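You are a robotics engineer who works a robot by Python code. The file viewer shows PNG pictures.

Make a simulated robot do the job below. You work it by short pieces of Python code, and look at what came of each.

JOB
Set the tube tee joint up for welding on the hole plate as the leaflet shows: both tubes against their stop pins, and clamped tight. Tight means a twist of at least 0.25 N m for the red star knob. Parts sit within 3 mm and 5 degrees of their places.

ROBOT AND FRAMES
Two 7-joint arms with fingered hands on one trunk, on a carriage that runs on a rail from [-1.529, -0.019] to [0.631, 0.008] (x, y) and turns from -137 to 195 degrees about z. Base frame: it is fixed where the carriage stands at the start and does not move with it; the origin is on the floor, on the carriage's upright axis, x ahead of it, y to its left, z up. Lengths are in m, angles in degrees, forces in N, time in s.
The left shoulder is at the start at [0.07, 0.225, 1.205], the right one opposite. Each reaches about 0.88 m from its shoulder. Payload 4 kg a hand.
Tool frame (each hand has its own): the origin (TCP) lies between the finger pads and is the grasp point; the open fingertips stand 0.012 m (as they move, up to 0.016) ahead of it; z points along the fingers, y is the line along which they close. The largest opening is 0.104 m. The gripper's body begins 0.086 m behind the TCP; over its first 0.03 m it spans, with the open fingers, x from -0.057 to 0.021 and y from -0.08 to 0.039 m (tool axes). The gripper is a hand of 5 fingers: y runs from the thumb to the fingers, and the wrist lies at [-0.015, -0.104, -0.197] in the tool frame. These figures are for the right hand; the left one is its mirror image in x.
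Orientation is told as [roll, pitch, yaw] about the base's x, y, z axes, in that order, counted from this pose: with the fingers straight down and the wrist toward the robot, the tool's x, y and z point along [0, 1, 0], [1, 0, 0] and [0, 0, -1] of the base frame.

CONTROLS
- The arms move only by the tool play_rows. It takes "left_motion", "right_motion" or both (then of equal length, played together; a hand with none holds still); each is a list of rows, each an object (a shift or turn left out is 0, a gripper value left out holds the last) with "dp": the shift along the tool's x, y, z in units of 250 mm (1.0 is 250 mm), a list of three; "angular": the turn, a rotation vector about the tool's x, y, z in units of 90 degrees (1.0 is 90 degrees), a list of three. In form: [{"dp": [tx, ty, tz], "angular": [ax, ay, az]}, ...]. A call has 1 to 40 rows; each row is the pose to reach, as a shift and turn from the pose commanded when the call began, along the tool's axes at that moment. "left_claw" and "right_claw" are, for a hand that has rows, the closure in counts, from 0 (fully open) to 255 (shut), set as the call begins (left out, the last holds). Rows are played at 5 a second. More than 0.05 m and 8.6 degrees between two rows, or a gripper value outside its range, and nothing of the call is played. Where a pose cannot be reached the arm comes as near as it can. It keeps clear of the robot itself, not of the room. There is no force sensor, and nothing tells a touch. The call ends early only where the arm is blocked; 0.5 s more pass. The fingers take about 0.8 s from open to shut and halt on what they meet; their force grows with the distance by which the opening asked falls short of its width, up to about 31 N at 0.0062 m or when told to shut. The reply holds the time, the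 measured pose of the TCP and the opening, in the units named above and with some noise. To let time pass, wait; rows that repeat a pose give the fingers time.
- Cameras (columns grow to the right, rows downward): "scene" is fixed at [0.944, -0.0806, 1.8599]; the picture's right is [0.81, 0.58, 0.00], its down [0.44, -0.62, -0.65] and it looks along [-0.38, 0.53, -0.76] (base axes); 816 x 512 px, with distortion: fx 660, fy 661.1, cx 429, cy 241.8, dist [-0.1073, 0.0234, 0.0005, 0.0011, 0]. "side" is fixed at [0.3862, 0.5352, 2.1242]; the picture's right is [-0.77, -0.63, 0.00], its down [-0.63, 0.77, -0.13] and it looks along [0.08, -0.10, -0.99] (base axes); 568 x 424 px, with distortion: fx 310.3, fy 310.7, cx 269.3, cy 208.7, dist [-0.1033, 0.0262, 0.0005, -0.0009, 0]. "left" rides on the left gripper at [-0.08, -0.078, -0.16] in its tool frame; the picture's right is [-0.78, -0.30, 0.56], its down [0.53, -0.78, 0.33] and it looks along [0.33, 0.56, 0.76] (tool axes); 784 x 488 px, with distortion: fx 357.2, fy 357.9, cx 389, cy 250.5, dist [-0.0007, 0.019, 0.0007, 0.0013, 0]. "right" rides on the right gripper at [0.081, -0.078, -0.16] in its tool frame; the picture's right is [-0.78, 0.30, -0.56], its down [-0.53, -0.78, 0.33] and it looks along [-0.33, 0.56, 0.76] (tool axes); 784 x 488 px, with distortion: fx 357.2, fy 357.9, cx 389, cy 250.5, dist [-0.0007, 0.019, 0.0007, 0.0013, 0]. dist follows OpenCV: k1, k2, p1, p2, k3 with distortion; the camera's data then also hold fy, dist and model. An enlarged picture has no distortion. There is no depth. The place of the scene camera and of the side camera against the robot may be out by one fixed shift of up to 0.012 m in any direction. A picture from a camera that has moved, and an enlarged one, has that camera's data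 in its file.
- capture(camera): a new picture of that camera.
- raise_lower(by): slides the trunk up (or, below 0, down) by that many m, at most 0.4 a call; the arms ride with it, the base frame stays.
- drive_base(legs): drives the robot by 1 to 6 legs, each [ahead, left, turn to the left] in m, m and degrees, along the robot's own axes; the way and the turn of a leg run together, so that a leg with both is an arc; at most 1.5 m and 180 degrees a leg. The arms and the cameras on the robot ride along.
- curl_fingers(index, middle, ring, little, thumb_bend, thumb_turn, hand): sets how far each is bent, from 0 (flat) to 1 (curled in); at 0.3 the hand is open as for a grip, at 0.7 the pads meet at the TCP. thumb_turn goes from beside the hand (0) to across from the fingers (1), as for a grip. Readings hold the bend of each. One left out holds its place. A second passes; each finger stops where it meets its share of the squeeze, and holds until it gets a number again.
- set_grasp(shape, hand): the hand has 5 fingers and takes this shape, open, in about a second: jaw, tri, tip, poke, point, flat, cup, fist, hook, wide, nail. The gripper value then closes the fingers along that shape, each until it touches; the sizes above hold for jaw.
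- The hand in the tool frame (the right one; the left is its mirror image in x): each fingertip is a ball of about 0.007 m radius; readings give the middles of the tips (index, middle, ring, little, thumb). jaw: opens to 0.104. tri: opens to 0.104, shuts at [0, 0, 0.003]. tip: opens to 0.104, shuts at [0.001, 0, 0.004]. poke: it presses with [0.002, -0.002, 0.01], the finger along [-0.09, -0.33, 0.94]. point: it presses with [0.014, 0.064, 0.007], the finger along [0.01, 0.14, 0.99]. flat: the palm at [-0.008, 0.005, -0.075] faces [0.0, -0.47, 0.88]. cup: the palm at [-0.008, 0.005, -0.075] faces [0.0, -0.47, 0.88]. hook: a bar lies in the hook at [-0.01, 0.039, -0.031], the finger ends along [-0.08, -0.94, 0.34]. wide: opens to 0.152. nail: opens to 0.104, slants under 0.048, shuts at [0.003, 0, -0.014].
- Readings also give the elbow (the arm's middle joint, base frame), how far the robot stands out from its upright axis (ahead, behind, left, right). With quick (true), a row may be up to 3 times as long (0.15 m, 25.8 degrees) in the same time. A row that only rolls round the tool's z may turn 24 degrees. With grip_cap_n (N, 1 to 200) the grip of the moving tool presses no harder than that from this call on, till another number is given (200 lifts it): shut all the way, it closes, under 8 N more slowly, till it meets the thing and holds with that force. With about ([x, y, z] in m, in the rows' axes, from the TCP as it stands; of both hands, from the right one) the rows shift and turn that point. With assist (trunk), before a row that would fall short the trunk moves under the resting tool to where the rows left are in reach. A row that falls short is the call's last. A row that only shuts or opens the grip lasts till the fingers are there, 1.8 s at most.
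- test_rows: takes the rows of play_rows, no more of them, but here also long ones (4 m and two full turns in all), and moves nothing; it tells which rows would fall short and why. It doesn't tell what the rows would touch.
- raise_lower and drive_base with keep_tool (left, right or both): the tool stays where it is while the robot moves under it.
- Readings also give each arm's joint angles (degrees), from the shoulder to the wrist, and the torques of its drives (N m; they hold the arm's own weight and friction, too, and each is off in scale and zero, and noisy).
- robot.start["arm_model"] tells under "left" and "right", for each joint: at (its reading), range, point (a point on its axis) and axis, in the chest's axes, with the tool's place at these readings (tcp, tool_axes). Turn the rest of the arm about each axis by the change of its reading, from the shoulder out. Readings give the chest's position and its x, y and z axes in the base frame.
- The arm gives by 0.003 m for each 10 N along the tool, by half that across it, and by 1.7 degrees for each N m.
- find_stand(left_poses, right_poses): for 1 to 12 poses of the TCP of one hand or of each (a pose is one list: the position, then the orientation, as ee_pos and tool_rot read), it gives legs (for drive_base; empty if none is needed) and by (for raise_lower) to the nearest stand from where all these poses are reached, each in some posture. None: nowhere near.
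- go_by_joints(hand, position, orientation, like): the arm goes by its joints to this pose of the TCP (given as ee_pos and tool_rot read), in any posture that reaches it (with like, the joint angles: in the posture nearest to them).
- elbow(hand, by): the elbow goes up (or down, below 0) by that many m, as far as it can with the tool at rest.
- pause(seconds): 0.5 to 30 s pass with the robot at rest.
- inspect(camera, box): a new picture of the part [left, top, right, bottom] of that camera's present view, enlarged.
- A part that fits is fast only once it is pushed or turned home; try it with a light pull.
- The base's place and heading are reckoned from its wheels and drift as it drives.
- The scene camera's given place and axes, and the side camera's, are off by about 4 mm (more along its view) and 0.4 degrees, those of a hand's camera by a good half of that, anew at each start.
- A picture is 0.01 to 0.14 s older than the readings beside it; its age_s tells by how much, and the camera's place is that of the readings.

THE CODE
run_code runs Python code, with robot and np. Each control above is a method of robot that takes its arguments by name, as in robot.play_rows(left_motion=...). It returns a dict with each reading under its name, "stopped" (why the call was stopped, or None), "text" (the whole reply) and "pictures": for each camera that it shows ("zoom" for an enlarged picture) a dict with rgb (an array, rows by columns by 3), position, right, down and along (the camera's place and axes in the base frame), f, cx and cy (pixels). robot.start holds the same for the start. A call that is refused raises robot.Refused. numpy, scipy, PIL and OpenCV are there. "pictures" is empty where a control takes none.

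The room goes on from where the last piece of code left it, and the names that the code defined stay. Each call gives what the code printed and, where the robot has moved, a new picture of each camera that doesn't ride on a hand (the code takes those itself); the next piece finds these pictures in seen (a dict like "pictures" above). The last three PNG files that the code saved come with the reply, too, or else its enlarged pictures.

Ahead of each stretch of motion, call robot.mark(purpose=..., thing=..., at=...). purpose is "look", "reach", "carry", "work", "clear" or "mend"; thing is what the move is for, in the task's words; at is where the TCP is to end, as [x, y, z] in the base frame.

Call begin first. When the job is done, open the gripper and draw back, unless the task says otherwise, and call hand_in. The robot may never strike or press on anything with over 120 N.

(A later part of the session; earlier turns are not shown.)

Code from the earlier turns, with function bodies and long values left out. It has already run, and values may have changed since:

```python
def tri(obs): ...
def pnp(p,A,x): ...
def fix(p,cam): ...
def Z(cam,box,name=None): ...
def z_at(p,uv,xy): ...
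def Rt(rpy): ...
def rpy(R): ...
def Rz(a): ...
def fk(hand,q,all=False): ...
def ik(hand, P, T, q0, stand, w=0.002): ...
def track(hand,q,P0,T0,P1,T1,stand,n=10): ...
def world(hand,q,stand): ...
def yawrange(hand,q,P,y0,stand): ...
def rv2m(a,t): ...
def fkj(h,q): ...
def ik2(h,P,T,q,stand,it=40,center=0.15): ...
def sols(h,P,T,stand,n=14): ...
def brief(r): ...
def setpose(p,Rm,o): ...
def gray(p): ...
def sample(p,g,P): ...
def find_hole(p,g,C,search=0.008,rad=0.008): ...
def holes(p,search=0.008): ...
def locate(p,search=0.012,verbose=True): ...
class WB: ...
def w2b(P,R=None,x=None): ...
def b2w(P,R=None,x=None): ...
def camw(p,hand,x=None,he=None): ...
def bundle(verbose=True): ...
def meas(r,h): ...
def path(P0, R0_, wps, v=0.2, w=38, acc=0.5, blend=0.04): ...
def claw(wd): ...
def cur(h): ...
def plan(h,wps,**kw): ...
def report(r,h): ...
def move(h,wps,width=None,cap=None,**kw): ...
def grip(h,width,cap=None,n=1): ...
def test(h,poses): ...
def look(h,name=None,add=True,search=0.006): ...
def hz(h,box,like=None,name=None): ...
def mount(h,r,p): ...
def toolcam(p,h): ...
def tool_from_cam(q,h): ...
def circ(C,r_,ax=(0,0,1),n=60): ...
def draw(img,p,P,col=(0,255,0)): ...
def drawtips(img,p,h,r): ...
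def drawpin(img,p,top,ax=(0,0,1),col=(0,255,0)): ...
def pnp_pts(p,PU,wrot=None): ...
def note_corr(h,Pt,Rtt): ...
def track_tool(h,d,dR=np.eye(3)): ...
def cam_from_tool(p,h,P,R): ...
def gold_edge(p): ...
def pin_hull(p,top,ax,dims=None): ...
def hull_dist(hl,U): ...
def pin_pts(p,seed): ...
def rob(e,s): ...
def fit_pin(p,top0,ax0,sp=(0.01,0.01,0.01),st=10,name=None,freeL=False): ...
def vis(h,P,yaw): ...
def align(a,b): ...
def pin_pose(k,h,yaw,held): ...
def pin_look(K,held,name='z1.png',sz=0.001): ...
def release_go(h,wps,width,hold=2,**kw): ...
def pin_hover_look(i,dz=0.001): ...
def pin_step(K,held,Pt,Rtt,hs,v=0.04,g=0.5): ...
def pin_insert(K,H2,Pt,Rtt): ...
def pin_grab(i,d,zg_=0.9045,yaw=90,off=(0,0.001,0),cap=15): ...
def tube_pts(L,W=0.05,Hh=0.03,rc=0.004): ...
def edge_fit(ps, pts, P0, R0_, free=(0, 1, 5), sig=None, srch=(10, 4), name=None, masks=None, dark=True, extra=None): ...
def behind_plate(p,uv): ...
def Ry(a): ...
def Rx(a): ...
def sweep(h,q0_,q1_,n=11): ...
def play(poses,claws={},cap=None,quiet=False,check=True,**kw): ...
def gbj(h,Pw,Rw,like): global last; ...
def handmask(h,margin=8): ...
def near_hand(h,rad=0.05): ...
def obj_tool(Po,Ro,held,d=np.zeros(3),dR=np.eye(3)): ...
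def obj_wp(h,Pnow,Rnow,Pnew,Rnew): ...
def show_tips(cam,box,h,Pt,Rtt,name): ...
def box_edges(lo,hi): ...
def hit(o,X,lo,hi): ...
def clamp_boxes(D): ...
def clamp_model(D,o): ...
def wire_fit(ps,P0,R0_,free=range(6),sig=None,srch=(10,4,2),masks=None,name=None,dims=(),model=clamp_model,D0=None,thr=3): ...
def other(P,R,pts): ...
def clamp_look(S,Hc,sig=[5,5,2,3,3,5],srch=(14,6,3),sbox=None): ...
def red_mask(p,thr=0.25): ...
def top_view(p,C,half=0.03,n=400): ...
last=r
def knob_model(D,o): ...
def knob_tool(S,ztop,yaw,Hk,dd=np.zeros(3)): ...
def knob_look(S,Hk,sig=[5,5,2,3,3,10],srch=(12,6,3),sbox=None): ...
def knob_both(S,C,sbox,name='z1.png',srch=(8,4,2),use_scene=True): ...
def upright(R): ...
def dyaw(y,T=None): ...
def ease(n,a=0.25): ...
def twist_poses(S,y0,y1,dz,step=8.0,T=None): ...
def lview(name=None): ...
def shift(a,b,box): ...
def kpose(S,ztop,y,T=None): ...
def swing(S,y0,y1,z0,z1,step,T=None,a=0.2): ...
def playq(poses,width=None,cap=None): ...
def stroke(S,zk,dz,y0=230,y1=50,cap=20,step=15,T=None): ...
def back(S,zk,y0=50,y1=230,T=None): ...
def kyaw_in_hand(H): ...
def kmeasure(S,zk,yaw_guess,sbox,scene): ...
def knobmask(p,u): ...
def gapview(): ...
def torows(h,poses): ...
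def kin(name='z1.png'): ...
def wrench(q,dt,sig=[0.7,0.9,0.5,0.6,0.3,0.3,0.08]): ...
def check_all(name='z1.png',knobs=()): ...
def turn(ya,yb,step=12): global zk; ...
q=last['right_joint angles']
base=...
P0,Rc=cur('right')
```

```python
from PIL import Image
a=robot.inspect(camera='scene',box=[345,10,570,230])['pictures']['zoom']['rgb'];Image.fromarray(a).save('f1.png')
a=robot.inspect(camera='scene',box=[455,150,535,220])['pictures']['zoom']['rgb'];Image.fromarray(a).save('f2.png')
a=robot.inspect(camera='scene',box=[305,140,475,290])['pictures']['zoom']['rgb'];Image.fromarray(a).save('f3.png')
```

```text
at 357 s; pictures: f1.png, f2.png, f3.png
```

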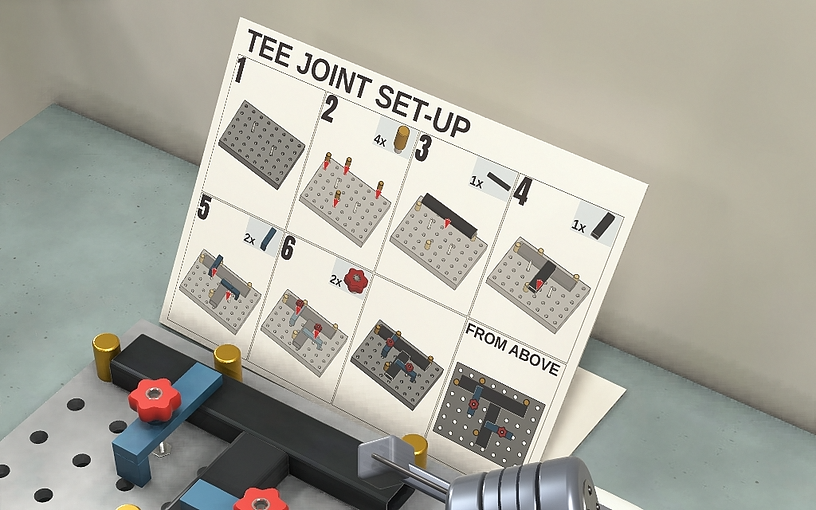

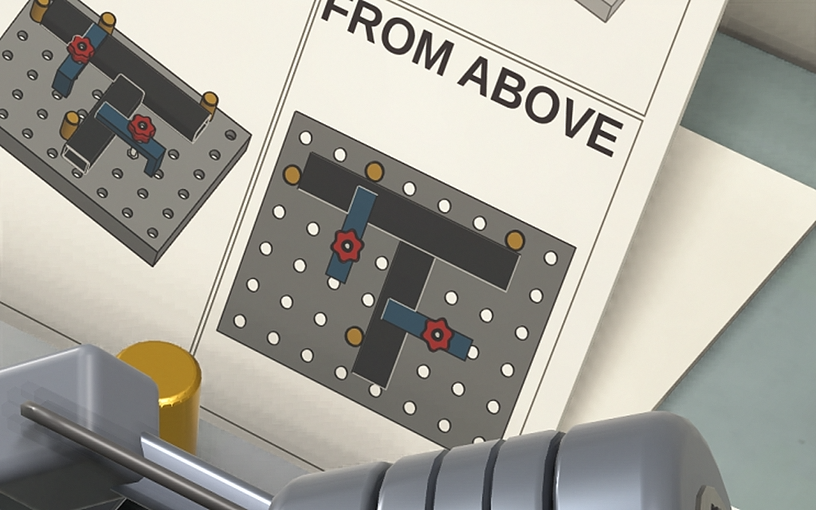

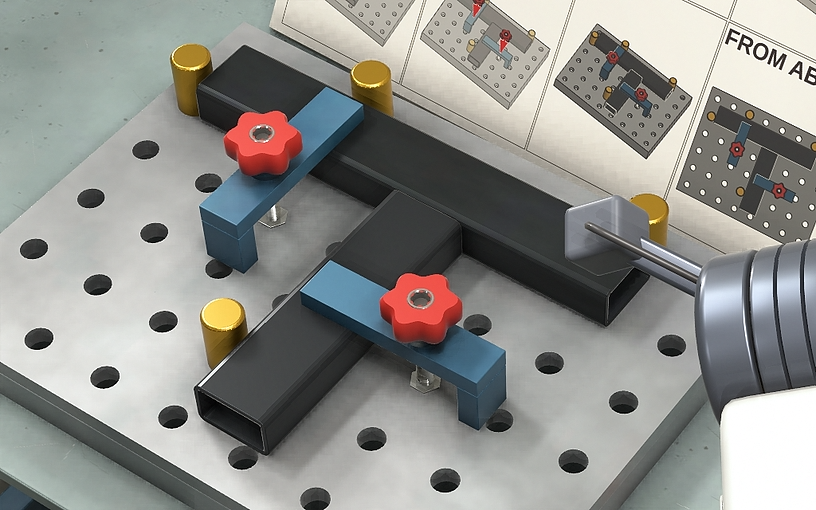

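Request:
hand_in()

```text
Handed in.
```

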